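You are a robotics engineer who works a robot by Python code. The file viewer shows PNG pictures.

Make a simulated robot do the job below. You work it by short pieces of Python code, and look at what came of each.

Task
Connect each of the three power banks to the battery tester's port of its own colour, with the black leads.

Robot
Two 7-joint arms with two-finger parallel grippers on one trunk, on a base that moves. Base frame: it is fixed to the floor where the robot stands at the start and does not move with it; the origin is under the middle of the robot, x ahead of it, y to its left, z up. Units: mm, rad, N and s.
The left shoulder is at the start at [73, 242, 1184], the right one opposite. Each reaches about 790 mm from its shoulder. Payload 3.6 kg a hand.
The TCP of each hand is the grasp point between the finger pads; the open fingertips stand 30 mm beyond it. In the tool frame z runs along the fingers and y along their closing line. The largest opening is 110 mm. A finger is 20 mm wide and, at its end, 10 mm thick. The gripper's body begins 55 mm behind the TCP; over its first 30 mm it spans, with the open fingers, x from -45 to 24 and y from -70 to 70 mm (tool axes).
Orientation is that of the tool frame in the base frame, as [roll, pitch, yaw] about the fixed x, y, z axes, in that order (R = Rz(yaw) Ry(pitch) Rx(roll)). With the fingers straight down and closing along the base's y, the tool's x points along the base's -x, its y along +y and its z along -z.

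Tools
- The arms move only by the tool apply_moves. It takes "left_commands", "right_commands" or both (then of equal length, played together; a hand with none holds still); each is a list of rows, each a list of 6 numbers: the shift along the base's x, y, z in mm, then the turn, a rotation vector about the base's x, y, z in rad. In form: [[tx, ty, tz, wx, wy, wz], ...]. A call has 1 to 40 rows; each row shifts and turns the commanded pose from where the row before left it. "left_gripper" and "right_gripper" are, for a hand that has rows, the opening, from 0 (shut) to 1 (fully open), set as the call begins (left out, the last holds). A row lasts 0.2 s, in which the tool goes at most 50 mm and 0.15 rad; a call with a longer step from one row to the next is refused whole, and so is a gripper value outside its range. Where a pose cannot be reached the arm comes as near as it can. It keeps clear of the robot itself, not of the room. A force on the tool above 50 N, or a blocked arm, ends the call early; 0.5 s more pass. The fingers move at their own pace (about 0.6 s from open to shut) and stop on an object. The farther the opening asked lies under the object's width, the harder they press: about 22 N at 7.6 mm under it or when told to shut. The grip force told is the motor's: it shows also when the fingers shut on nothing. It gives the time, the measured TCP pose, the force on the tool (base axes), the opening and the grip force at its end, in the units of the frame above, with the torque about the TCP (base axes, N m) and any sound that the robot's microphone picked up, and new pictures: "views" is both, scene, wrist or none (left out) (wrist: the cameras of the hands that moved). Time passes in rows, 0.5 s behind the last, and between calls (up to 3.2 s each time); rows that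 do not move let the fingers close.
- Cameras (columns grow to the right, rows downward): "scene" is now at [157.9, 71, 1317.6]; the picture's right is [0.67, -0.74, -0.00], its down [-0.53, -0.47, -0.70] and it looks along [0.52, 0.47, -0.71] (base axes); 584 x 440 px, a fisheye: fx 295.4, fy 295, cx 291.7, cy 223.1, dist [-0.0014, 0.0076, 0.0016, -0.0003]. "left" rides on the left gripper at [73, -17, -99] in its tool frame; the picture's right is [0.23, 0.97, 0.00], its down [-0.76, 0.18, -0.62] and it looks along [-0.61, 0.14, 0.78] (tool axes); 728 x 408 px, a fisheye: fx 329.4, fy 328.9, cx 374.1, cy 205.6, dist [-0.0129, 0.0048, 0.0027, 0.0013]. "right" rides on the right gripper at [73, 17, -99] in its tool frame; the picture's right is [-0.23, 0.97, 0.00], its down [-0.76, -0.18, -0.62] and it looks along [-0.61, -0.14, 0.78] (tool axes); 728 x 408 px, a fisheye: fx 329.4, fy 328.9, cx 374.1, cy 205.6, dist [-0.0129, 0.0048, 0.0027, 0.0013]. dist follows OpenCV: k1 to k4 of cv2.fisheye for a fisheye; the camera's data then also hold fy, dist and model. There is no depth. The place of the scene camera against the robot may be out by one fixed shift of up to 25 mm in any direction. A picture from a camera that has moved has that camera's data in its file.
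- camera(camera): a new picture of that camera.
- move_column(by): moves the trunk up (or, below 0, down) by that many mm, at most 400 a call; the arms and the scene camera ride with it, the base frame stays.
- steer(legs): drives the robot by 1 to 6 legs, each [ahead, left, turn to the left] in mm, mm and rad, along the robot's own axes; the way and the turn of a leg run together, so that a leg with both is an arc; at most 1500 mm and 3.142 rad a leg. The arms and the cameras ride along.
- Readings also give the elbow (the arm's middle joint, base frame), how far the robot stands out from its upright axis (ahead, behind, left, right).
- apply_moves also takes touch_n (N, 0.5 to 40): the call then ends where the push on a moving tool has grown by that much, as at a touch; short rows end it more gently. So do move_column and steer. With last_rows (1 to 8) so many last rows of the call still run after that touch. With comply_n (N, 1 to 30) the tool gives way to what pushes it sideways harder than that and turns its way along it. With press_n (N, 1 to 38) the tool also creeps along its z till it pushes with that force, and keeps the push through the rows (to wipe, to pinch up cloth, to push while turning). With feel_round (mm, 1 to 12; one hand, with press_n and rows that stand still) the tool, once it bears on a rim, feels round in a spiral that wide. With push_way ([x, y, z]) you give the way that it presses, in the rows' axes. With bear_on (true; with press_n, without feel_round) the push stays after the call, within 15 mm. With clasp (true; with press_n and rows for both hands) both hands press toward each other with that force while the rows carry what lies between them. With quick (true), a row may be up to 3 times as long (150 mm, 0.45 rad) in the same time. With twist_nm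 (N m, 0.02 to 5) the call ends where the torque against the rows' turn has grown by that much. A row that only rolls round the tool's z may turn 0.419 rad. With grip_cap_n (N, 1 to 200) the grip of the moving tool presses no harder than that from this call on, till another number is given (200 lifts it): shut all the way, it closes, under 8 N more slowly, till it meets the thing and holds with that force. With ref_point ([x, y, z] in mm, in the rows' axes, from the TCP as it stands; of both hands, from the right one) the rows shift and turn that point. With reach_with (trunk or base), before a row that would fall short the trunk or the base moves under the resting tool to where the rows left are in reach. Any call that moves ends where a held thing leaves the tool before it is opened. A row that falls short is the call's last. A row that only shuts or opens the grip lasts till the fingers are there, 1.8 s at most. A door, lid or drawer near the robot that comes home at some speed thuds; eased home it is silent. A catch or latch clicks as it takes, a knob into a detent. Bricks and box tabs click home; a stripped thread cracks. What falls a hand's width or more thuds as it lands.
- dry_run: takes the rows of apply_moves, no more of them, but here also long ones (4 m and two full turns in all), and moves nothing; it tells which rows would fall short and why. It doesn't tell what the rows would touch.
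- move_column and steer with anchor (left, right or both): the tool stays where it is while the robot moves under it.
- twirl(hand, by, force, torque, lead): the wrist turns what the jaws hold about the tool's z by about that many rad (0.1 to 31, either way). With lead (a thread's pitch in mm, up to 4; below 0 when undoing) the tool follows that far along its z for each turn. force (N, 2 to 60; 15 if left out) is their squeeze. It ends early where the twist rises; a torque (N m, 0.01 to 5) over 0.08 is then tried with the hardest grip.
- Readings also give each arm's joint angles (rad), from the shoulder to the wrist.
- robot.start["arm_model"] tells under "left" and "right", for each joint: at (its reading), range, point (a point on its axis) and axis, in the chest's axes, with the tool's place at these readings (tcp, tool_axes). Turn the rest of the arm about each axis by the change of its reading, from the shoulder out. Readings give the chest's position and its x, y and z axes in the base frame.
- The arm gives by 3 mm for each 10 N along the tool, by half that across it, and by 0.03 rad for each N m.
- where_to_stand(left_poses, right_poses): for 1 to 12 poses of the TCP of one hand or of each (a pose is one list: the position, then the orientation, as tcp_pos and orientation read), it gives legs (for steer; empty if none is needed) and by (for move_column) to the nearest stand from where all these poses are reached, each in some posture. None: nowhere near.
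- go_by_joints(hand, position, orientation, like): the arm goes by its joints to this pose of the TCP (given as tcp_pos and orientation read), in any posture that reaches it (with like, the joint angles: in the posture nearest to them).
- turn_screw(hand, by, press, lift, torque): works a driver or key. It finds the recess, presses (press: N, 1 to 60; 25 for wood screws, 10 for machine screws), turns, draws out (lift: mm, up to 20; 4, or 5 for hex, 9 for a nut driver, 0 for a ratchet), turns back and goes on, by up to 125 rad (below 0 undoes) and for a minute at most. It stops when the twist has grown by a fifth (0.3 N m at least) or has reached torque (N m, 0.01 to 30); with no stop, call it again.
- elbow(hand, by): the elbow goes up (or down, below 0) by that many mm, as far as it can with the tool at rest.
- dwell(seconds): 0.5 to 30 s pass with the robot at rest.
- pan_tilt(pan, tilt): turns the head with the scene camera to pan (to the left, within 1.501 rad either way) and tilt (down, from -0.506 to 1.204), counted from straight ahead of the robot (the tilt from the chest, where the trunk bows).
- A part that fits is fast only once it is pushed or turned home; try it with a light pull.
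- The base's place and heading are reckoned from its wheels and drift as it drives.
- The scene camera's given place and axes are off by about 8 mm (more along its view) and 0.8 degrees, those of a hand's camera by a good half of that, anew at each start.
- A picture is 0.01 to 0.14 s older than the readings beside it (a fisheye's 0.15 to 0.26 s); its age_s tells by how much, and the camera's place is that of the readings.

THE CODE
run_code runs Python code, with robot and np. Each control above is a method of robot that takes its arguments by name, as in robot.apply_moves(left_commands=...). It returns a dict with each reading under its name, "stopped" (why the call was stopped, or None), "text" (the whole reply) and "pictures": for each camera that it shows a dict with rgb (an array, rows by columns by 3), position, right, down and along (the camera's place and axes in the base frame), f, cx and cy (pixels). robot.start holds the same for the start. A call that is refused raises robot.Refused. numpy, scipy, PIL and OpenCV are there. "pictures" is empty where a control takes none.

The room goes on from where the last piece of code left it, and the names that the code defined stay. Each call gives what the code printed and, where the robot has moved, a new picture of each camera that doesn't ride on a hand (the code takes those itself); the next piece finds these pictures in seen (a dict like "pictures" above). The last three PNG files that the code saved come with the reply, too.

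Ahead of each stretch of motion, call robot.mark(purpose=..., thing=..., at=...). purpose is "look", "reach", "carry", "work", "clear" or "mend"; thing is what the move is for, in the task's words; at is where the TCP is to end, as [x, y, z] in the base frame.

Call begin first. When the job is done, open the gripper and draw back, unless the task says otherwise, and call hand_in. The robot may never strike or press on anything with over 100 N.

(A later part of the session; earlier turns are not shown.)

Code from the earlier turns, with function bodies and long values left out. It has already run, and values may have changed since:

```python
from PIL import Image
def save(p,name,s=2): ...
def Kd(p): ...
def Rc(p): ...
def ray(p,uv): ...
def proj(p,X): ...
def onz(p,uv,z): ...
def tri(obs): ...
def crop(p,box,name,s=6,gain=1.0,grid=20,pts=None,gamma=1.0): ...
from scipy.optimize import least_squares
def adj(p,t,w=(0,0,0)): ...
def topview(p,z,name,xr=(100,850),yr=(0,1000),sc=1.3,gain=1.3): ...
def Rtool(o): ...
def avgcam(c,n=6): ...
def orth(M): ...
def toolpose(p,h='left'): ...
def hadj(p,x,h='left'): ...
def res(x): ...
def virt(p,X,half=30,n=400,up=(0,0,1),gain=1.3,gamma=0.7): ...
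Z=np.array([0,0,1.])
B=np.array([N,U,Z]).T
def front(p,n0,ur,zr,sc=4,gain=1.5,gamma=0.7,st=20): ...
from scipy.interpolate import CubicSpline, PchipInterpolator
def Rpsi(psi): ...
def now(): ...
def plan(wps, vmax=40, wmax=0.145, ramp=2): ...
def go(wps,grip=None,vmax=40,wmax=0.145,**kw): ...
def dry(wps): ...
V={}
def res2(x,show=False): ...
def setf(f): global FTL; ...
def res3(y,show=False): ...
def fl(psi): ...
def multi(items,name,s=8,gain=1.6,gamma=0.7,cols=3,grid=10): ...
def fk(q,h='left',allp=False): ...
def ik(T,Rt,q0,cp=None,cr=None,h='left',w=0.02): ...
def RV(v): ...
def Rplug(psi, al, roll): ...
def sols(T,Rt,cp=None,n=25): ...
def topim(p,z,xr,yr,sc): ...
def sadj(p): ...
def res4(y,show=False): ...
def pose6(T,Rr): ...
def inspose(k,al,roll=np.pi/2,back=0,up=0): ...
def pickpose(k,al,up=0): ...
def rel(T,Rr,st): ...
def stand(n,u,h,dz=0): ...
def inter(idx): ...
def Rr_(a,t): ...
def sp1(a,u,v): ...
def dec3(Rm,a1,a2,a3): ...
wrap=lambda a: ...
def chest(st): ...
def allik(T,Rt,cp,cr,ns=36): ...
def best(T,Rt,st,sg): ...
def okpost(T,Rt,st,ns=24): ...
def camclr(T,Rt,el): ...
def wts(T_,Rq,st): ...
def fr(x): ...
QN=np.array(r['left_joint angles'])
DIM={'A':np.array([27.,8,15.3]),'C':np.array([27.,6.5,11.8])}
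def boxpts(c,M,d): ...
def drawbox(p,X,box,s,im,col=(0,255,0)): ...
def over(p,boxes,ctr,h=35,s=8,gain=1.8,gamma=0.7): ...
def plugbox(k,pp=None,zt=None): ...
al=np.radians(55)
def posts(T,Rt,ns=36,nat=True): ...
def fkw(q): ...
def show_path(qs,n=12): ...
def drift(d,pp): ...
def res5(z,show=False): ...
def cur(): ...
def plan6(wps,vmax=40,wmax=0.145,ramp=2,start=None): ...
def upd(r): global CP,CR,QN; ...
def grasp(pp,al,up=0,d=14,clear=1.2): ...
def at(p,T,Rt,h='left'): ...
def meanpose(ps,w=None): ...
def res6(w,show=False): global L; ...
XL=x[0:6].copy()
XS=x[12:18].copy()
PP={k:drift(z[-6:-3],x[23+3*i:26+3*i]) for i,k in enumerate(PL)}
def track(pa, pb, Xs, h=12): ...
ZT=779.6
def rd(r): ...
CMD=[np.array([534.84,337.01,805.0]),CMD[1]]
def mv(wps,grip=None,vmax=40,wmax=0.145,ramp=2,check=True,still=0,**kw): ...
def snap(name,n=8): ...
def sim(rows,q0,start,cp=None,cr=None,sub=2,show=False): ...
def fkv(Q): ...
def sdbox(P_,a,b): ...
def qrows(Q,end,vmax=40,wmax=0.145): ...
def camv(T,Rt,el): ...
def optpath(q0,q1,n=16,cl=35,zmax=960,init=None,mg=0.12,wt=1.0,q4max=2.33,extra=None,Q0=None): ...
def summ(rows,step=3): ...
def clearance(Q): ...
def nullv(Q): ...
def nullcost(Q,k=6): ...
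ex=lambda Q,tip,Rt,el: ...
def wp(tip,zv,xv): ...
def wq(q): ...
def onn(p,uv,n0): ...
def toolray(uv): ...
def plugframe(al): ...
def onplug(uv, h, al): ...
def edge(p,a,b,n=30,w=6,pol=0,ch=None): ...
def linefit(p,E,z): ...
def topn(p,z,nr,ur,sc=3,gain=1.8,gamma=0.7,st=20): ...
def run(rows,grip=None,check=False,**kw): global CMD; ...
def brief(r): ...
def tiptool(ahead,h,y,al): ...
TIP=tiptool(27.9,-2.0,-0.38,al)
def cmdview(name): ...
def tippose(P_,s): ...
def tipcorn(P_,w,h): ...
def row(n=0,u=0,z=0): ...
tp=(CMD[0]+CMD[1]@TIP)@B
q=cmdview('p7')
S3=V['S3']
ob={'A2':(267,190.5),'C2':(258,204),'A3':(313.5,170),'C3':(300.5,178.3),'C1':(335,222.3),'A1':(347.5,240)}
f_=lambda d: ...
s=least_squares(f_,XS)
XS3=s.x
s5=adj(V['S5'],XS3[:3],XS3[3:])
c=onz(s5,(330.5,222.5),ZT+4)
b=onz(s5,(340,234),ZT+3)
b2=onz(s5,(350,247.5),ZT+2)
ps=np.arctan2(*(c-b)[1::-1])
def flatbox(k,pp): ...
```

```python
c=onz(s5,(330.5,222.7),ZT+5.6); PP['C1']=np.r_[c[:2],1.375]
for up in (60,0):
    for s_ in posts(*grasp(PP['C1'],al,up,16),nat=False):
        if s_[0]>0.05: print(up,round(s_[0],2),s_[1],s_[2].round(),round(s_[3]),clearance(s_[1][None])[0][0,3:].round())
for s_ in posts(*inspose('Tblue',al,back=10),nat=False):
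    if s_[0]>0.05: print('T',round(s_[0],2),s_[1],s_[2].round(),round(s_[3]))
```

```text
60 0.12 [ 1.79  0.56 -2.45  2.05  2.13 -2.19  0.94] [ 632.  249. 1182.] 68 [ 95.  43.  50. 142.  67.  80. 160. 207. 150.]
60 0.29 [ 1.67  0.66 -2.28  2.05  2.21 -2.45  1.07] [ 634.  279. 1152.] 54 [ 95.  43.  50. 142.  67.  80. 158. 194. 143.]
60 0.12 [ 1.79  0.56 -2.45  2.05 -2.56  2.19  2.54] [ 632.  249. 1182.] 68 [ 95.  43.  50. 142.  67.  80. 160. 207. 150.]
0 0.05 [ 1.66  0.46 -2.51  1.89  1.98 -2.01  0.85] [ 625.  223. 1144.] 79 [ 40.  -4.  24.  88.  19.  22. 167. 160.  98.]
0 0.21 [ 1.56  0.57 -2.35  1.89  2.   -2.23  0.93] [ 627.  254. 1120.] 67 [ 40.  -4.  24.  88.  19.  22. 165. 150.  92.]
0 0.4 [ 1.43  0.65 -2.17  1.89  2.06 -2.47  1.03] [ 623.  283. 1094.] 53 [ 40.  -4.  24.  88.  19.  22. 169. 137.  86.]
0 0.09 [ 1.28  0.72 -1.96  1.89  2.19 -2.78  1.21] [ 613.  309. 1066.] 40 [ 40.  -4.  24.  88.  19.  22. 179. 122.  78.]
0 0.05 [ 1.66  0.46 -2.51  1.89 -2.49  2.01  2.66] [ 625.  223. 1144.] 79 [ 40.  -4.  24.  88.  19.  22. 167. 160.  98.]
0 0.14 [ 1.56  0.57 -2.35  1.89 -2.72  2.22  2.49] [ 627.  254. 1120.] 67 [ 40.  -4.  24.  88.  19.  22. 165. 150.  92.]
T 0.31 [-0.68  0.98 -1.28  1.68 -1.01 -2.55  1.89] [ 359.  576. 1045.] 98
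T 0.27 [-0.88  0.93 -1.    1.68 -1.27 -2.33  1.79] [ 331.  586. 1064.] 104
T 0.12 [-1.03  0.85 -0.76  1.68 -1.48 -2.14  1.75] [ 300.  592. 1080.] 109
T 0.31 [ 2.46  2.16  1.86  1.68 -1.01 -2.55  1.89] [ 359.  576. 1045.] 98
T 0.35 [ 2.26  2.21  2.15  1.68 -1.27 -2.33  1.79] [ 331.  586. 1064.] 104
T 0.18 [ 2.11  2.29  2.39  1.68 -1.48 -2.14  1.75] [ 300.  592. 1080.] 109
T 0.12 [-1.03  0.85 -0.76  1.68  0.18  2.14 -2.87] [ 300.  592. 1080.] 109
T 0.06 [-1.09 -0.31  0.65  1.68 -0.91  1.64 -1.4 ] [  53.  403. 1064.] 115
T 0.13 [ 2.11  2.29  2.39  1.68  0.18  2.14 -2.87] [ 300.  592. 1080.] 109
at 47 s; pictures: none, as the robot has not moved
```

```python
al2=np.radians(49)
for up in (70,0):
    for s_ in posts(*grasp(PP['C1'],al2,up,16),ns=60,nat=False):
        if s_[0]>0.05 and s_[3]>60: print(up,round(s_[0],2),s_[1],s_[2].round(),round(s_[3]),clearance(s_[1][None])[0][0,3:].round())
for s_ in posts(*inspose('Tblue',al2,back=10),ns=60):
    if s_[0]>0.1: print('T',round(s_[0],2),s_[1],s_[2].round(),round(s_[3]))
```

```text
70 0.13 [ 1.86  0.64 -2.44  2.13  2.06 -2.11  0.85] [ 635.  275. 1199.] 72 [108.  61.  66. 159.  90. 109. 157. 226. 176.]
70 0.23 [ 1.79  0.71 -2.33  2.13  2.1  -2.25  0.92] [ 636.  293. 1180.] 64 [108.  61.  66. 159.  90. 109. 156. 221. 171.]
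70 0.13 [ 1.86  0.64 -2.44  2.13 -2.53  2.11  2.55] [ 635.  275. 1199.] 72 [108.  61.  66. 159.  90. 109. 157. 226. 176.]
70 0.2 [ 1.79  0.71 -2.33  2.13 -2.67  2.25  2.44] [ 636.  293. 1180.] 64 [109.  61.  66. 159.  90. 109. 156. 221. 171.]
0 0.14 [ 1.65  0.59 -2.42  1.95  1.89 -2.01  0.81] [ 631.  261. 1144.] 78 [ 49.   2.  34.  97.  31.  41. 161. 171. 112.]
0 0.25 [ 1.58  0.65 -2.32  1.95  1.91 -2.14  0.85] [ 631.  279. 1128.] 71 [ 49.   2.  34.  97.  31.  41. 161. 163. 109.]
0 0.36 [ 1.5   0.71 -2.2   1.95  1.93 -2.27  0.89] [ 628.  296. 1111.] 63 [ 49.   2.  34.  97.  31.  41. 164. 155. 104.]
0 0.14 [ 1.65  0.59 -2.42  1.95 -2.59  2.01  2.61] [ 631.  261. 1144.] 78 [ 49.   2.  34.  97.  31.  41. 161. 171. 112.]
0 0.15 [ 1.58  0.65 -2.32  1.95 -2.72  2.14  2.51] [ 631.  279. 1128.] 71 [ 49.   3.  34.  97.  31.  41. 161. 163. 109.]
T 0.19 [-0.51  1.04 -1.52  1.65 -0.9  -2.67  1.97] [ 388.  566. 1038.] 95
T 0.35 [-0.65  1.03 -1.32  1.65 -1.09 -2.51  1.87] [ 373.  575. 1049.] 99
T 0.37 [-0.79  1.   -1.13  1.65 -1.24 -2.37  1.82] [ 357.  583. 1061.] 103
T 0.25 [-0.9   0.96 -0.96  1.65 -1.38 -2.26  1.79] [ 340.  589. 1071.] 106
T 0.15 [-1.    0.92 -0.81  1.65 -1.5  -2.15  1.77] [ 322.  593. 1081.] 109
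T 0.14 [-0.51  1.04 -1.52  1.65 -0.01  2.67  2.86] [ 388.  566. 1038.] 95
T 0.13 [-1.    0.92 -0.81  1.65  0.14  2.15 -2.87] [ 322.  593. 1081.] 109
at 47 s; pictures: none, as the robot has not moved
```

```python
back=(CMD[0]-38*CMD[1][:,2]+4*Z,CMD[1]); qk=ik(*back,QN)[0]
pre=grasp(PP['C1'],al2,50,16); OPT={}
for nm,q1,midq in [('pos',[1.8,0.64,-2.42,2.08,-2.57,2.1,2.55],[1.2,1.55,-1.95,2.35,-1.9,-0.1,2.1]),('neg',[1.8,0.64,-2.42,2.08,2.0,-2.1,0.85],[1.2,1.55,-1.95,2.35,-0.5,-0.6,0.9])]:
    q1=ik(*pre,q1)[0]
    Qi=CubicSpline([0,.2,.55,1],[qk,[0.3,1.05,-2.0,2.3,-1.35,-1.85,0.95],midq,q1])(np.linspace(0,1,24))
    Q,c=optpath(qk,q1,n=24,Q0=Qi,zmax=980,q4max=2.45,cl=25,extra=lambda Q,tip,Rt,el: np.r_[np.maximum(0,90-tip[:,1])/40,np.maximum(0,Rt[:,2,2]-0.05)*10])
    OPT[nm]=Q; T_,R__,el=fkv(Q); env=clearance(Q)[0]; print(nm,c)
    for i in range(0,24,2): print(Q[i],((T_[i]+30*R__[i][:,2])@B).round(),R__[i][:,2]@B,R__[i][:,0]@B,env[i].min().round())
```

```text
pos 2.2436837903142233
[-0.25  0.76 -1.62  1.9  -1.1  -2.29  1.21] [337. 227. 829.] [ 0.82 -0.57 -0.  ] [0.57 0.82 0.  ] 8.0
[-0.13  0.95 -1.8   2.19 -1.31 -2.1   1.09] [345. 212. 894.] [ 0.7  -0.71  0.01] [ 0.71  0.69 -0.12] 43.0
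[ 0.06  1.14 -1.95  2.39 -1.44 -1.84  0.93] [361. 193. 932.] [ 0.55 -0.84 -0.01] [ 0.83  0.55 -0.1 ] 25.0
[ 0.38  1.28 -1.97  2.43 -1.57 -1.42  1.13] [389. 143. 938.] [ 0.3  -0.95  0.06] [ 0.93  0.27 -0.24] 24.0
[ 0.74  1.46 -1.88  2.4  -1.63 -1.02  1.5 ] [472. 107. 943.] [ 0.16 -0.99  0.02] [ 0.93  0.14 -0.34] 25.0
[ 0.92  1.57 -1.93  2.39 -1.73 -0.72  1.76] [495. 118. 920.] [ 0.09 -0.98 -0.16] [ 0.85  0.16 -0.49] 25.0
[ 1.13  1.65 -1.97  2.38 -1.86 -0.31  1.97] [516. 129. 895.] [ 0.03 -0.92 -0.39] [ 0.76  0.28 -0.59] 32.0
[ 1.35  1.65 -2.    2.38 -2.01  0.17  2.15] [536. 140. 871.] [-0.01 -0.78 -0.63] [ 0.65  0.47 -0.59] 33.0
[ 1.56  1.57 -2.04  2.37 -2.16  0.67  2.29] [555. 154. 852.] [-0.03 -0.54 -0.84] [ 0.57  0.68 -0.46] 41.0
[ 1.73  1.39 -2.12  2.34 -2.3   1.13  2.41] [571. 172. 839.] [ 0.   -0.23 -0.97] [ 0.51  0.84 -0.2 ] 29.0
[ 1.83  1.13 -2.23  2.27 -2.42  1.52  2.51] [587. 196. 832.] [ 0.1   0.14 -0.99] [0.46 0.87 0.17] 27.0
[ 1.83  0.81 -2.36  2.16 -2.52  1.88  2.57] [601. 223. 831.] [ 0.26  0.5  -0.83] [0.39 0.73 0.56] 35.0
neg 2.4263849193481057
[-0.25  0.76 -1.62  1.9  -1.1  -2.29  1.21] [337. 227. 829.] [ 0.82 -0.57 -0.  ] [0.57 0.82 0.  ] 8.0
[-0.13  0.94 -1.77  2.2  -1.33 -2.02  0.99] [346. 200. 893.] [ 0.69 -0.73  0.01] [ 0.73  0.68 -0.08] 42.0
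[ 0.11  1.15 -1.86  2.4  -1.43 -1.76  0.87] [386. 172. 935.] [ 0.54 -0.84  0.05] [ 0.84  0.54 -0.03] 24.0
[ 0.38  1.3  -1.85  2.46 -1.4  -1.5   1.23] [440. 138. 947.] [ 0.44 -0.9   0.07] [ 0.86  0.4  -0.33] 23.0
[ 0.72  1.45 -1.82  2.4  -1.3  -1.2   1.39] [536. 118. 943.] [ 0.41 -0.91  0.01] [ 0.86  0.39 -0.32] 25.0
[ 0.92  1.49 -1.91  2.39 -1.06 -1.09  1.34] [580. 121. 926.] [ 0.5  -0.86 -0.13] [ 0.78  0.51 -0.36] 25.0
[ 1.1   1.47 -2.01  2.39 -0.73 -1.08  1.2 ] [612. 129. 900.] [ 0.58 -0.76 -0.28] [ 0.67  0.65 -0.37] 25.0
[ 1.27  1.41 -2.12  2.39 -0.33 -1.16  1.06] [634. 138. 870.] [ 0.64 -0.62 -0.45] [ 0.53  0.78 -0.32] 25.0
[ 1.44  1.31 -2.21  2.39  0.14 -1.34  0.94] [644. 151. 843.] [ 0.65 -0.42 -0.63] [ 0.4   0.9  -0.19] 25.0
[ 1.62  1.18 -2.28  2.39  0.67 -1.57  0.88] [640. 170. 829.] [ 0.6  -0.17 -0.78] [0.31 0.95 0.03] 26.0
[ 1.76  1.   -2.34  2.33  1.21 -1.78  0.86] [629. 195. 825.] [ 0.51  0.14 -0.85] [0.27 0.91 0.31] 25.0
[ 1.81  0.76 -2.4   2.18  1.74 -1.97  0.87] [613. 224. 830.] [ 0.4   0.5  -0.77] [0.27 0.74 0.61] 35.0
at 47 s; pictures: none, as the robot has not moved
```

```python
W_=[back,wp((343,212,897),(0.66,-0.75,0),(0.75,0.66,0)),wp((400,170,944),(0.5,-0.86,0.02),(0.86,0.5,-0.08)),wp((545,120,942),(0.45,-0.89,-0.03),(0.86,0.42,-0.28)),wp((625,140,880),(0.64,-0.58,-0.5),(0.5,0.81,-0.3)),wp((622,195,850),(0.53,0.08,-0.85),(0.27,0.92,0.26)),pre]
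rows=plan6(W_,start=tuple(CMD)); summ(rows,2)
print(robot.dry_run(left_commands=plan6(W_+[grasp(PP['C1'],al2,0,16)],start=tuple(CMD)))['text'])
```

```text
1 [-0.19  0.77 -1.61  1.93 -1.08 -2.24  1.18] tip [357. 213. 825.] el [375. 503. 954.] z [ 0.82 -0.57 -0.  ] x [0.57 0.82 0.  ] env -12 1 cam 81
3 [-0.14  0.88 -1.78  2.08 -1.21 -2.2   1.05] tip [339. 219. 869.] el [403. 516. 974.] z [ 0.74 -0.68 -0.  ] x [0.68 0.74 0.01] env 22 1 cam 77
5 [ 0.13  1.12 -1.99  2.38 -1.4  -1.88  0.89] tip [369. 189. 932.] el [ 474.  521. 1025.] z [ 0.56 -0.83  0.02] x [ 0.83  0.56 -0.04] env 23 6 cam 91
7 [ 0.38  1.34 -1.93  2.49 -1.37 -1.55  1.02] tip [436. 156. 944.] el [ 513.  525. 1085.] z [ 0.47 -0.88  0.01] x [ 0.88  0.47 -0.13] env 24 4 cam 111
9 [ 0.58  1.46 -1.79  2.46 -1.28 -1.27  1.23] tip [511. 130. 943.] el [ 525.  528. 1123.] z [ 0.44 -0.9  -0.01] x [ 0.87  0.43 -0.24] env 27 4 cam 115
11 [ 0.7   1.47 -1.68  2.42 -0.99 -1.12  1.24] tip [580. 118. 928.] el [ 532.  524. 1131.] z [ 0.53 -0.84 -0.13] x [ 0.78  0.54 -0.33] env 27 4 cam 115
13 [ 0.76  1.46 -1.62  2.45 -0.52 -1.11  1.04] tip [614. 128. 898.] el [ 537.  520. 1131.] z [ 0.62 -0.7  -0.35] x [ 0.61  0.71 -0.35] env 29 4 cam 115
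15 [ 0.84  1.44 -1.58  2.49  0.02 -1.24  0.8 ] tip [626. 146. 874.] el [ 543.  513. 1129.] z [ 0.64 -0.52 -0.57] x [ 0.46  0.85 -0.26] env 35 4 cam 115
17 [ 0.95  1.37 -1.54  2.51  0.54 -1.52  0.65] tip [626. 166. 862.] el [ 557.  496. 1121.] z [ 0.61 -0.3  -0.73] x [ 0.37  0.93 -0.07] env 44 4 cam 107
19 [ 1.03  1.25 -1.5   2.47  1.01 -1.9   0.67] tip [624. 186. 854.] el [ 574.  466. 1106.] z [ 0.56 -0.04 -0.83] x [0.3  0.94 0.15] env 51 1 cam 88
21 [ 1.1   1.12 -1.52  2.37  1.46 -2.3   0.83] tip [619. 205. 846.] el [ 591.  429. 1091.] z [ 0.49  0.22 -0.85] x [0.25 0.89 0.38] env 47 1 cam 64
23 [ 1.24  0.99 -1.68  2.23  1.92 -2.63  1.07] tip [613. 223. 841.] el [ 608.  386. 1091.] z [ 0.41  0.47 -0.78] x [0.26 0.77 0.59] env 46 0 cam 46
25 [ 1.4   0.86 -1.9   2.11  2.21 -2.74  1.18] tip [607. 236. 839.] el [ 622.  344. 1104.] z [ 0.35  0.64 -0.68] x [0.29 0.62 0.73] env 44 0 cam 40
26 [ 1.43  0.83 -1.95  2.08  2.26 -2.75  1.19] tip [605. 239. 838.] el [ 624.  335. 1107.] z [ 0.35  0.67 -0.66] x [0.3  0.58 0.75] env 42 4 cam 39
max ik err 0.001 min arm clearance 17.0 | left hand would fall short: row 17 (row 17: joint 4 at its end (1 is at the shoulder); short by 8.0 mm and 0.14 rad; another posture of the arm reaches the last pose; with reach_with the robot looks for a place from which the rows are in reach)
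left hand would fall short: row 17 (row 17: joint 4 at its end (1 is at the shoulder); short by 5.0 mm and 0.087 rad; another posture of the arm reaches the last pose; with reach_with the robot looks for a place from which the rows are in reach)
at 47 s; pictures: scene
```

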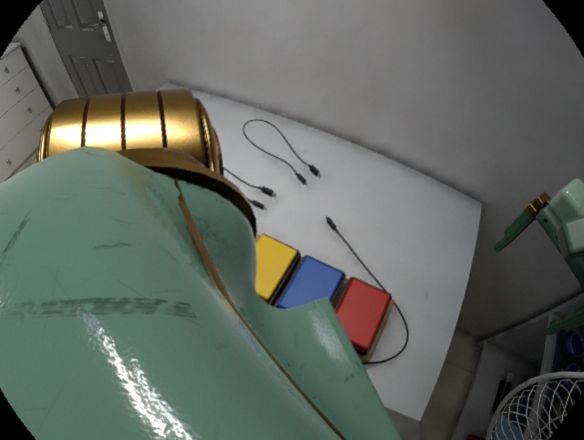

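```python
W_=[back,wp((341,212,899),(0.66,-0.75,0),(0.75,0.66,0)),wp((400,170,946),(0.5,-0.86,0.02),(0.86,0.5,-0.08)),wp((545,120,944),(0.45,-0.89,-0.03),(0.86,0.42,-0.28)),wp((635,125,905),(0.6,-0.72,-0.35),(0.62,0.7,-0.35))]
rows=plan6(W_,start=tuple(CMD)); summ(rows,4)
robot.mark(purpose='clear',thing='wide plug in the blue power bank',at=list(map(float,back[0])))
assert 'every row' in robot.dry_run(left_commands=rows)['text']
r=run([row(0.8)],grip=24)
robot.mark(purpose='reach',thing='narrow plug of the first black lead',at=list(map(float,grasp(PP['C1'],al2,0,16)[0])))
r=mv(W_); q=snap('h4',4); save(q,'left.png')
q1=ik(*pre,[1.8,0.64,-2.40,2.08,2.0,-2.1,0.85])[0]; show_path([QN,q1],8)
```

```text
1 [-0.19  0.77 -1.61  1.93 -1.08 -2.24  1.18] tip [358. 212. 825.] el [376. 503. 953.] z [ 0.82 -0.57 -0.  ] x [0.57 0.82 0.  ] env -13 1 cam 81
5 [ 0.08  1.09 -1.98  2.35 -1.39 -1.93  0.89] tip [359. 195. 927.] el [ 464.  520. 1015.] z [ 0.58 -0.81  0.01] x [ 0.81  0.58 -0.03] env 26 6 cam 87
9 [ 0.53  1.44 -1.83  2.49 -1.31 -1.35  1.17] tip [488. 138. 945.] el [ 523.  529. 1116.] z [ 0.44 -0.9  -0.01] x [ 0.88  0.43 -0.21] env 28 4 cam 115
13 [ 0.77  1.49 -1.62  2.41 -0.76 -1.    1.14] tip [617. 119. 918.] el [ 533.  525. 1140.] z [ 0.57 -0.79 -0.25] x [ 0.71  0.62 -0.35] env 40 4 cam 115
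15 [ 0.81  1.49 -1.59  2.41 -0.52 -0.97  1.02] tip [635. 125. 905.] el [ 535.  523. 1141.] z [ 0.6  -0.72 -0.35] x [ 0.63  0.69 -0.35] env 47 4 cam 115
max ik err 0.0 min arm clearance 16.0 | every row is in reach
{'stopped': None, 'time': 47.9, 'contact_force': [-0.3, -0.1, -0.6], 'moment': [0.0, -0.01, -0.02], 'width': 24.0, 'joint angles': [-0.159, 0.784, -1.613, 1.96, -1.072, -2.211, 1.154], 'elbow': [231.6, 587.4, 952.9]}
rows 1 CMD nuz [344.36 222.13 824.72] meas-cmd [-0.02 -1.44  1.86] [-0.3   1.7   0.68] mrad [-0.93  0.26 -0.43] F nuz [-0.32 -0.01 -0.6 ]
{'stopped': None, 'time': 51.3, 'contact_force': [0.0, -0.5, -0.5], 'moment': [-0.01, 0.02, 0.03], 'width': 24.0, 'joint angles': [0.721, 1.492, -1.492, 2.407, -0.517, -0.963, 1.012], 'elbow': [368.6, 650.8, 1142.2]}
rows 15 CMD nuz [617.01 146.59 915.5 ] meas-cmd [ 0.04 -2.69  1.16] [ 0.93  0.57 -0.3 ] mrad [-2.74  2.73 -2.77] F nuz [-0.14 -0.48 -0.5 ]
0.0 tip [635. 124. 906.] cam [592. 284. 909.] wr [503. 283. 983.] el [ 534.  524. 1140.] plug [ 0.85 -0.19 -0.49]
0.14 tip [644. 125. 861.] cam [578. 274. 884.] wr [504. 254. 971.] el [ 551.  500. 1115.] plug [ 0.77 -0.02 -0.63]
0.29 tip [637. 127. 816.] cam [561. 263. 871.] wr [504. 222. 963.] el [ 571.  469. 1099.] plug [ 0.66  0.16 -0.73]
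0.43 tip [621. 135. 782.] cam [547. 252. 872.] wr [505. 191. 960.] el [ 591.  432. 1094.] plug [ 0.55  0.35 -0.76]
0.57 tip [604. 153. 764.] cam [540. 243. 887.] wr [506. 161. 961.] el [ 609.  392. 1101.] plug [ 0.48  0.53 -0.7 ]
0.71 tip [595. 179. 767.] cam [542. 233. 914.] wr [510. 134. 964.] el [ 624.  351. 1118.] plug [ 0.45  0.7  -0.56]
0.86 tip [596. 210. 792.] cam [551. 219. 951.] wr [517. 111. 972.] el [ 633.  311. 1145.] plug [ 0.45  0.82 -0.35]
1.0 tip [605. 239. 838.] cam [564. 201. 994.] wr [529.  91. 983.] el [ 635.  274. 1180.] plug [ 0.46  0.88 -0.1 ]
at 51 s; pictures: scene, left.png
```

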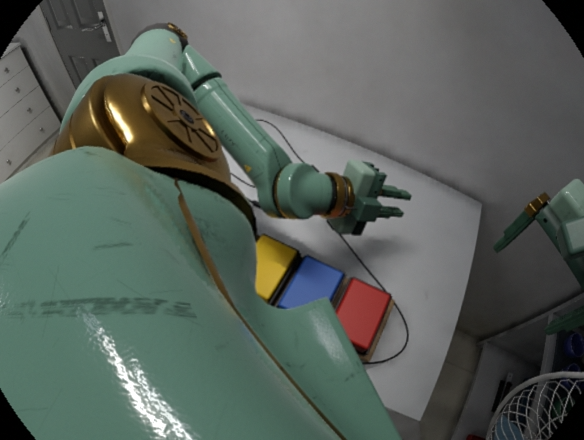

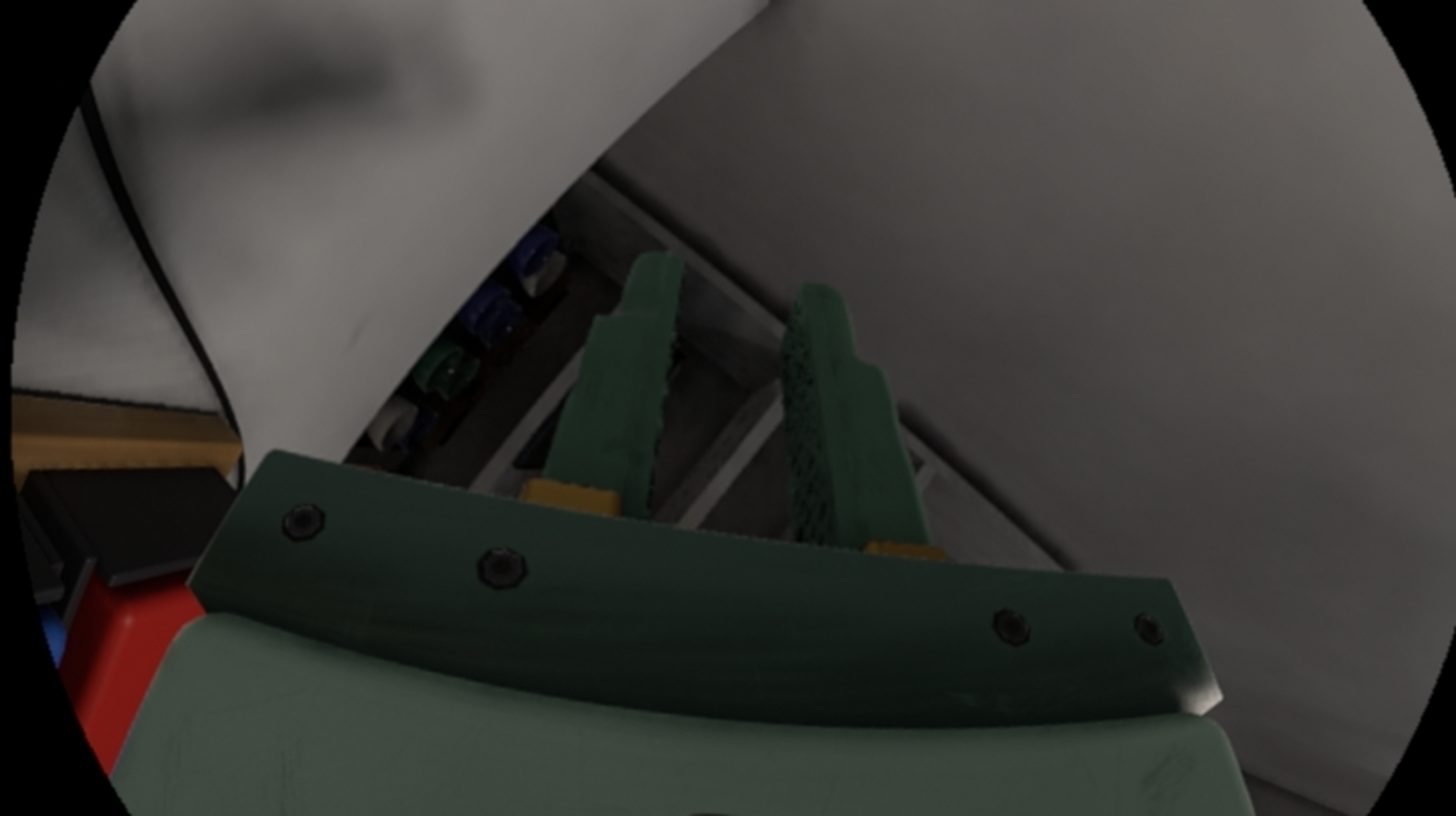

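```python
def linchk(q0,q1):
    Q=np.linspace(q0,q1,25); env,body,T_,R__,el=clearance(Q); tip=(T_+30*R__[:,:,2]); return dict(tipz=tip[:,2].min().round(),env=env[:,2:].min().round(),body=body.min().round(),cam=camv(T_,R__,el).min().round(),sink=(min(T_[0,2],T_[-1,2])-T_[:,2].min()).round())
for ad in (49,40,32):
  for up in (60,90,120):
    tg=grasp(PP['C1'],np.radians(ad),up,16)
    ss=[s for s in posts(*tg,ns=90) if s[1][5]<0 and s[1][2]<-2.2 and s[0]>0.08]
    for s_ in ss[:1]:
        o=sim(plan6([grasp(PP['C1'],al2,0,16)],start=tg),s_[1],tg)
        print(ad,up,s_[1],linchk(QN,s_[1]),o[-1][0],round(camclr(*fkw(o[-1][0]))))
```

```text
49 60 [ 1.85  0.62 -2.46  2.1   2.02 -2.07  0.84] {'tipz': np.float64(766.0), 'env': np.float64(-18.0), 'body': np.float64(30.0), 'cam': np.float64(75.0), 'sink': np.float64(74.0)} [ 1.66  0.59 -2.43  1.95  1.89 -2.    0.81] 79
49 90 [ 1.92  0.66 -2.43  2.17  2.11 -2.14  0.86] {'tipz': np.float64(787.0), 'env': np.float64(-2.0), 'body': np.float64(18.0), 'cam': np.float64(69.0), 'sink': np.float64(84.0)} [ 1.63  0.61 -2.4   1.95  1.89 -2.05  0.82] 76
49 120 [ 2.04  0.65 -2.47  2.22  2.17 -2.12  0.83] {'tipz': np.float64(803.0), 'env': np.float64(10.0), 'body': np.float64(16.0), 'cam': np.float64(70.0), 'sink': np.float64(87.0)} [ 1.66  0.59 -2.43  1.95  1.89 -2.    0.8 ] 79
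40 60 [ 1.91  0.74 -2.46  2.18  1.89 -1.92  0.7 ] {'tipz': np.float64(783.0), 'env': np.float64(-1.0), 'body': np.float64(43.0), 'cam': np.float64(82.0), 'sink': np.float64(60.0)} [ 1.7   0.54 -2.5   1.95  1.88 -1.92  0.78] 84
40 90 [ 1.99  0.78 -2.44  2.23  1.98 -1.99  0.71] {'tipz': np.float64(804.0), 'env': np.float64(15.0), 'body': np.float64(40.0), 'cam': np.float64(77.0), 'sink': np.float64(70.0)} [ 1.68  0.56 -2.47  1.95  1.89 -1.95  0.79] 82
40 120 [ 2.12  0.77 -2.48  2.28  2.05 -1.97  0.68] {'tipz': np.float64(820.0), 'env': np.float64(26.0), 'body': np.float64(40.0), 'cam': np.float64(77.0), 'sink': np.float64(70.0)} [ 1.71  0.53 -2.51  1.95  1.88 -1.9   0.78] 85
32 60 [ 1.96  0.87 -2.46  2.22  1.79 -1.79  0.56] {'tipz': np.float64(797.0), 'env': np.float64(15.0), 'body': np.float64(64.0), 'cam': np.float64(88.0), 'sink': np.float64(48.0)} [ 1.72  0.51 -2.53  1.95  1.88 -1.87  0.77] 86
32 90 [ 2.04  0.91 -2.44  2.27  1.89 -1.87  0.56] {'tipz': np.float64(818.0), 'env': np.float64(31.0), 'body': np.float64(64.0), 'cam': np.float64(83.0), 'sink': np.float64(57.0)} [ 1.71  0.53 -2.52  1.95  1.88 -1.89  0.77] 85
32 120 [ 2.13  0.94 -2.41  2.32  1.99 -1.95  0.57] {'tipz': np.float64(838.0), 'env': np.float64(46.0), 'body': np.float64(64.0), 'cam': np.float64(78.0), 'sink': np.float64(53.0)} [ 1.7   0.54 -2.49  1.95  1.88 -1.92  0.78] 83
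at 51 s; pictures: none, as the robot has not moved
```

```python
def gj(tg,like):
    global CMD
    p6=pose6(*tg); r=robot.go_by_joints(hand='left',position=p6[:3],orientation=p6[3:],like=list(map(float,like))); brief(r); upd(r)
    CMD=[np.array(tg[0]),tg[1]] if not r['stopped'] else list(meanpose([cur(),rd(r)]))
    print('CMD nuz',CMD[0]@B,'meas-cmd',(rd(r)[0]-CMD[0])@B); return r
tg=grasp(PP['C1'],np.radians(26),100,16)
s_=[s for s in posts(*tg,ns=120) if s[1][5]<0 and -2.40<s[1][2]<-2.2][0]; print(s_[1],linchk(QN,s_[1]))
r=gj(tg,s_[1]); snap('h5',6)
al=al2
r=mv([grasp(PP['C1'],al,18,16)],vmax=30); q=snap('h6',10); save(q,'left.png')
Image.fromarray(np.hstack([over(hadj(V[n],XL),[plugbox('C1')],plugbox('C1').mean(0),h=45,s=9) for n in ('h5','h6')])).save('a.png')
```

```text
[ 2.04  1.06 -2.34  2.31  1.88 -1.89  0.47] {'tipz': np.float64(837.0), 'env': np.float64(48.0), 'body': np.float64(84.0), 'cam': np.float64(82.0), 'sink': np.float64(49.0)}
{'stopped': None, 'time': 54.5, 'contact_force': [0.0, 0.6, 0.5], 'moment': [-0.01, -0.01, -0.01], 'width': 24.0, 'joint angles': [2.033, 1.068, -2.332, 2.313, 1.888, -1.901, 0.469], 'elbow': [481.5, 561.8, 1215.5]}
CMD nuz [599.16 227.05 912.15] meas-cmd [-0.11 -1.21  0.25]
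{'stopped': None, 'time': 55.9, 'contact_force': [-0.1, 0.4, 0.9], 'moment': [-0.01, -0.02, 0.02], 'width': 24.0, 'joint angles': [1.613, 0.686, -2.29, 2.005, 1.967, -2.218, 0.892], 'elbow': [524.8, 450.4, 1137.1]}
rows 5 CMD nuz [594.81 218.62 826.03] meas-cmd [-1.19  0.2   1.42] [ 0.03 -0.51  0.67] mrad [ 2.31 -2.35  2.48] F nuz [0.01 0.41 0.9 ]
at 56 s; pictures: scene, left.png, a.png
```

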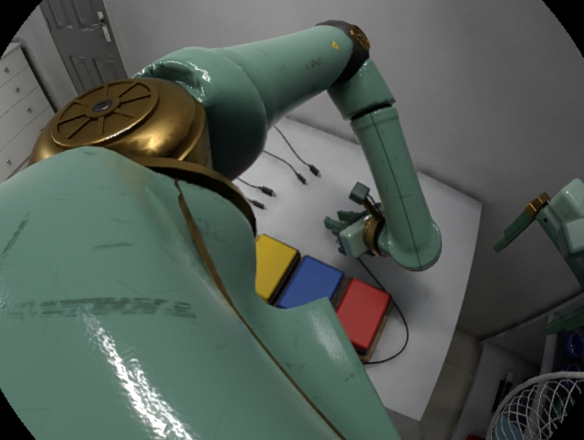

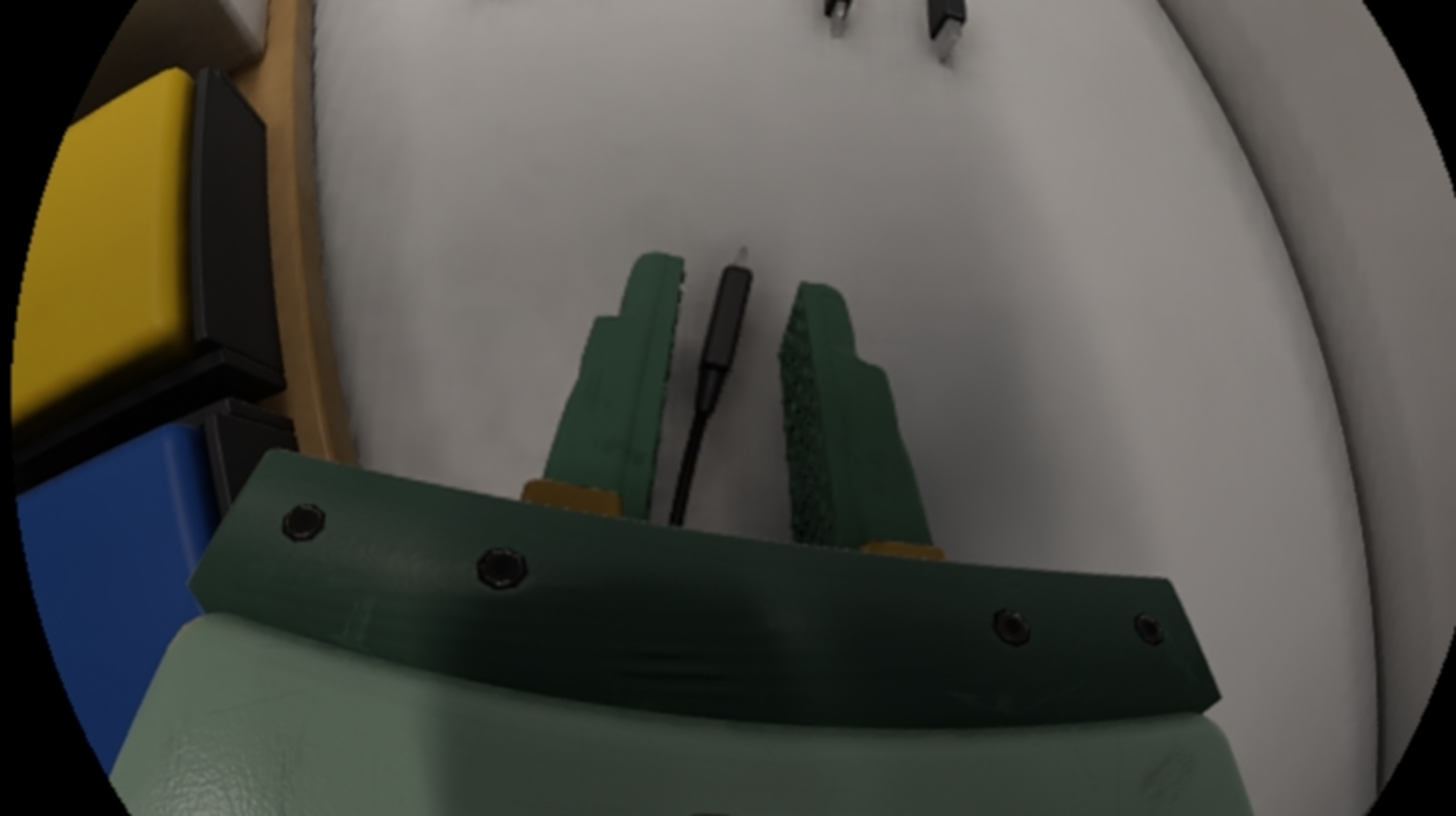

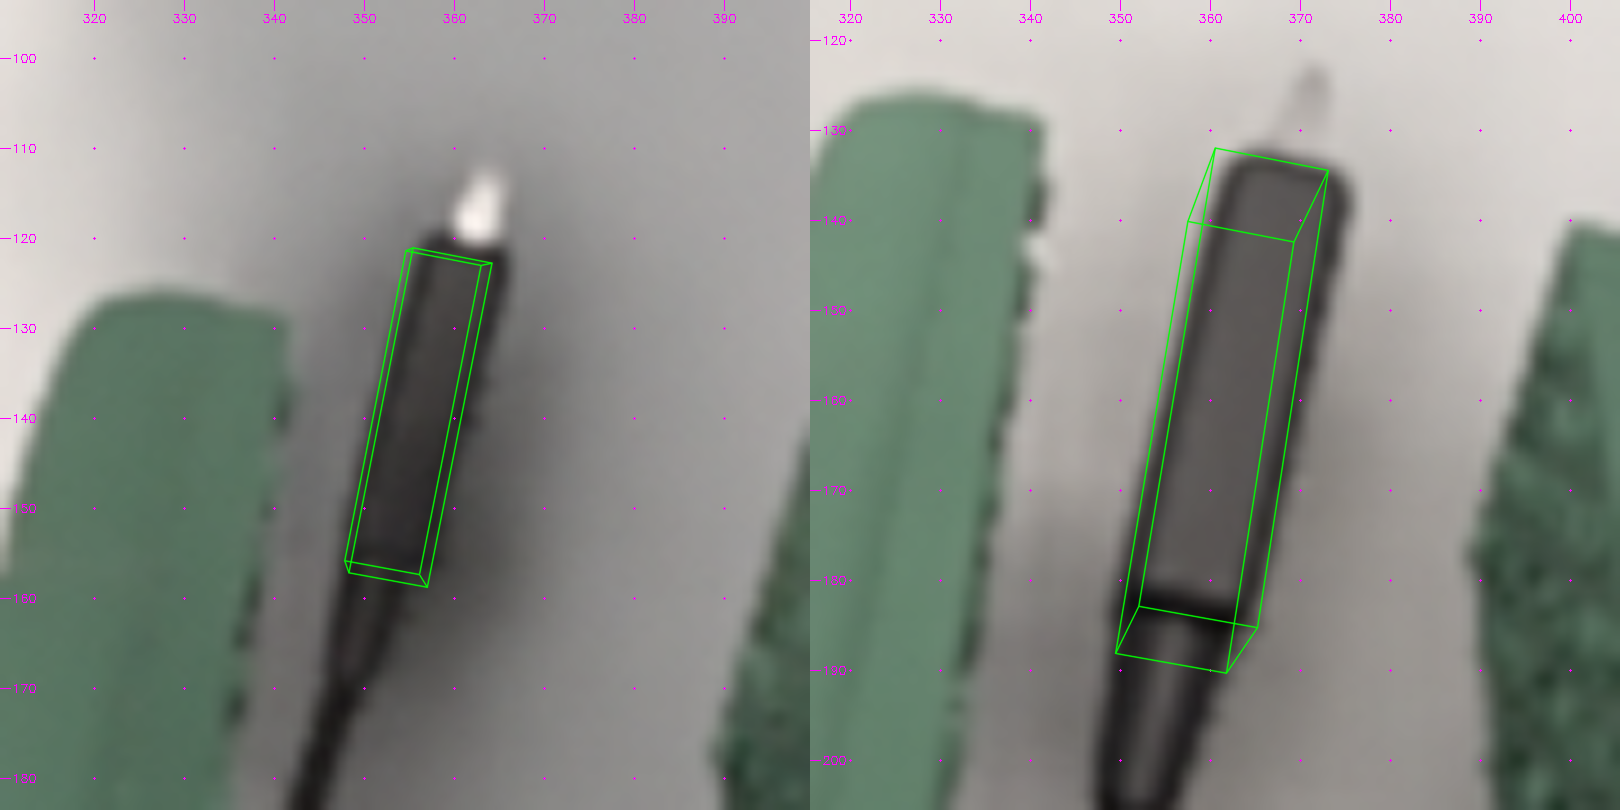

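```python
DIM={'A':np.array([27.,8,15.0]),'C':np.array([27.,6.5,11.2])}
def locate(q,k,fr,re_):
    a=onz(q,fr,ZT+DIM[k[0]][2]); b=onz(q,re_,ZT+DIM[k[0]][2]); ps=np.arctan2(*(a-b)[1::-1]); new=np.r_[((a+b)/2)[:2],ps]
    print(k,'len',np.linalg.norm(a-b).round(1),'old',PP[k],'new',new); PP[k]=new
locate(q,'C1',(369,132.7),(357.8,182.7))
r=mv([grasp(PP['C1'],al,0,16,0.8)],vmax=8,ramp=1,touch_n=4)
r=run([[0]*6],grip=0)
q=snap('g4',10); Image.fromarray(over(q,[],plugbox('C1').mean(0),h=50,s=10)).save('a.png')
```

```text
C1 len 27.1 old [516.12 399.14   1.38] new [516.62 399.79   1.32]
{'stopped': None, 'time': 57.1, 'contact_force': [-0.3, -0.1, -0.9], 'moment': [0.01, 0.02, 0.0], 'width': 24.0, 'joint angles': [1.555, 0.674, -2.29, 1.984, 1.883, -2.206, 0.86], 'elbow': [524.5, 448.3, 1120.8]}
rows 4 CMD nuz [594.19 219.81 807.63] meas-cmd [-1.4  -0.89  1.67] [-0.6  -0.61 -0.33] mrad [ 4.74 -1.85  2.28] F nuz [-0.32 -0.01 -0.9 ]
{'stopped': None, 'time': 57.7, 'contact_force': [-0.1, 0.1, 1.0], 'moment': [0.04, -0.03, -0.04], 'width': 7.0, 'joint angles': [1.555, 0.672, -2.292, 1.986, 1.885, -2.206, 0.862], 'elbow': [525.6, 448.5, 1121.7]}
{'left_mean force': [0.21, -0.07, 0.45]}
rows 1 CMD nuz [594.19 219.81 807.63] meas-cmd [-1.81 -0.77  1.78] [-1.11 -0.57 -0.23] mrad [ 5.04 -1.87  0.92] F nuz [ 0.18 -0.13  0.45]
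at 58 s; pictures: scene, a.png
```

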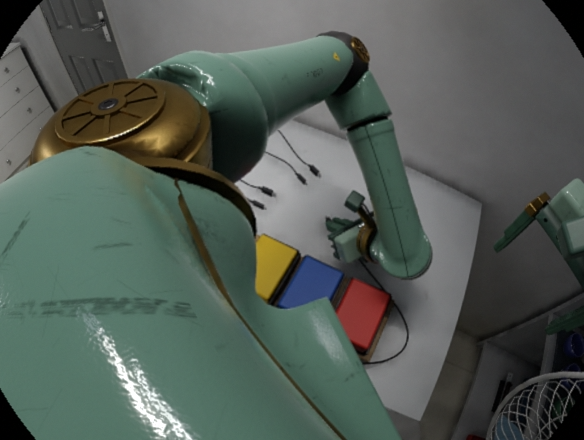

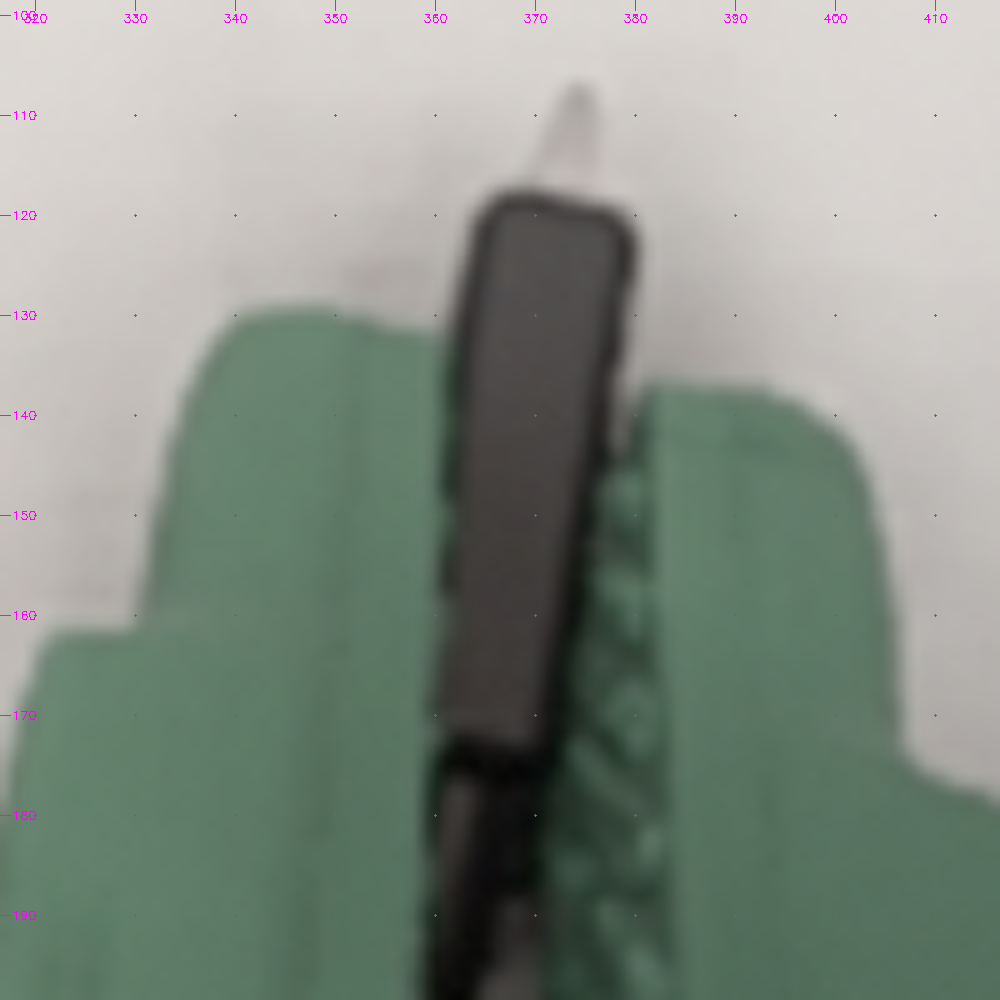

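```python
print('front',onplug((372.3,117.7),2.85,al),'rear',onplug((365.8,173),2.85,al),'tip',onplug((374.6,106.3),0.4,al))
T_,Rq=CMD
W_=[(T_+[0,0,22],Rq),wp((628,190,852),(0.55,0.08,-0.83),(0.27,0.92,0.26)),wp((640,135,880),(0.64,-0.56,-0.5),(0.52,0.81,-0.25)),wp((545,125,944),(0.47,-0.88,-0.03),(0.86,0.45,-0.2)),wp((400,180,946),(0.5,-0.86,0.02),(0.86,0.5,-0.03)),wp((338,235,918),(0.62,-0.78,0),(0.78,0.62,0))]
rows=plan6(W_,start=tuple(CMD)); summ(rows,2)
```

```text
front [16.42 -0.2 ] rear [-10.1    0.77] tip [23.8   0.27]
1 [ 1.59  0.69 -2.3   2.02  1.91 -2.22  0.87] tip [606. 239. 801.] el [ 631.  289. 1131.] z [ 0.38  0.65 -0.66] x [0.33 0.56 0.75] env 6 0 cam 66
3 [ 1.68  0.81 -2.25  2.19  1.8  -2.19  0.91] tip [612. 227. 832.] el [ 633.  326. 1156.] z [ 0.42  0.52 -0.74] x [0.3  0.7  0.65] env 37 0 cam 70
5 [ 1.67  0.98 -2.17  2.32  1.51 -2.08  0.9 ] tip [621. 208. 843.] el [ 625.  375. 1157.] z [ 0.49  0.3  -0.82] x [0.26 0.85 0.46] env 46 1 cam 80
7 [ 1.63  1.13 -2.13  2.43  1.15 -1.9   0.85] tip [629. 187. 853.] el [ 609.  420. 1154.] z [ 0.56  0.05 -0.83] x [0.27 0.93 0.24] env 52 1 cam 92
9 [ 1.57  1.27 -2.15  2.48  0.7  -1.61  0.77] tip [636. 166. 862.] el [ 588.  460. 1151.] z [ 0.62 -0.21 -0.76] x [0.34 0.94 0.02] env 51 4 cam 106
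11 [ 1.5   1.37 -2.19  2.47  0.19 -1.32  0.81] tip [640. 146. 871.] el [ 568.  488. 1148.] z [ 0.64 -0.45 -0.62] x [ 0.45  0.88 -0.17] env 45 4 cam 115
13 [ 1.41  1.41 -2.23  2.43 -0.33 -1.18  1.01] tip [634. 129. 891.] el [ 557.  501. 1144.] z [ 0.64 -0.65 -0.41] x [ 0.59  0.76 -0.28] env 38 4 cam 115
15 [ 1.33  1.44 -2.28  2.42 -0.81 -1.2   1.18] tip [600. 121. 921.] el [ 548.  510. 1142.] z [ 0.58 -0.79 -0.19] x [ 0.75  0.61 -0.27] env 30 4 cam 115
17 [ 1.22  1.44 -2.38  2.45 -1.17 -1.33  1.23] tip [536. 128. 944.] el [ 542.  515. 1136.] z [ 0.46 -0.88 -0.03] x [ 0.87  0.46 -0.19] env 29 4 cam 115
19 [ 0.99  1.32 -2.48  2.5  -1.23 -1.66  1.09] tip [462. 154. 945.] el [ 546.  501. 1103.] z [ 0.47 -0.88  0.  ] x [ 0.88  0.47 -0.1 ] env 26 4 cam 109
21 [ 0.64  1.11 -2.49  2.45 -1.25 -2.05  0.95] tip [391. 185. 945.] el [ 529.  482. 1037.] z [ 0.51 -0.86  0.02] x [ 0.86  0.51 -0.02] env 34 6 cam 83
23 [ 0.3   0.99 -2.36  2.29 -1.18 -2.33  1.03] tip [345. 226. 924.] el [480. 490. 993.] z [ 0.6  -0.8   0.01] x [ 0.8  0.6 -0. ] env 38 6 cam 64
24 [ 0.23  0.97 -2.32  2.25 -1.15 -2.38  1.06] tip [338. 235. 918.] el [468. 495. 989.] z [ 0.62 -0.78 -0.  ] x [0.78 0.62 0.  ] env 45 6 cam 62
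max ik err 0.0 min arm clearance 9.0 | every row is in reach
at 58 s; pictures: scene
```

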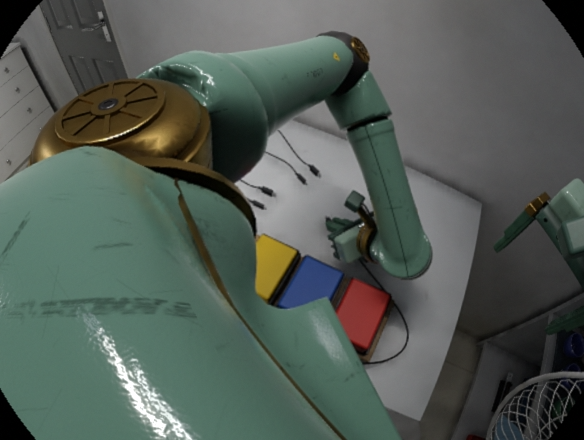

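```python
robot.mark(purpose='carry',thing="narrow plug of the first black lead, to the tester's blue port",at=pose6(*inspose('Tblue',al))[:3])
r=mv(W_); q=snap('c3',6); crop(q,(0,0,728,408),'left.png',2,1.8,0,gamma=0.7)
```

```text
{'stopped': None, 'time': 63.5, 'contact_force': [-0.5, -1.0, -0.1], 'moment': [0.02, -0.02, -0.04], 'width': 6.9, 'joint angles': [0.052, 1.042, -2.101, 2.255, -1.316, -2.189, 1.0], 'elbow': [290.2, 625.3, 1007.9]}
rows 24 CMD nuz [319.33 258.48 918.  ] meas-cmd [ 0.13 -0.72  1.2 ] [-0.46  0.06 -1.1 ] mrad [-0.54  3.93  0.22] F nuz [-0.76 -0.82 -0.1 ]
at 64 s; pictures: scene, left.png
```

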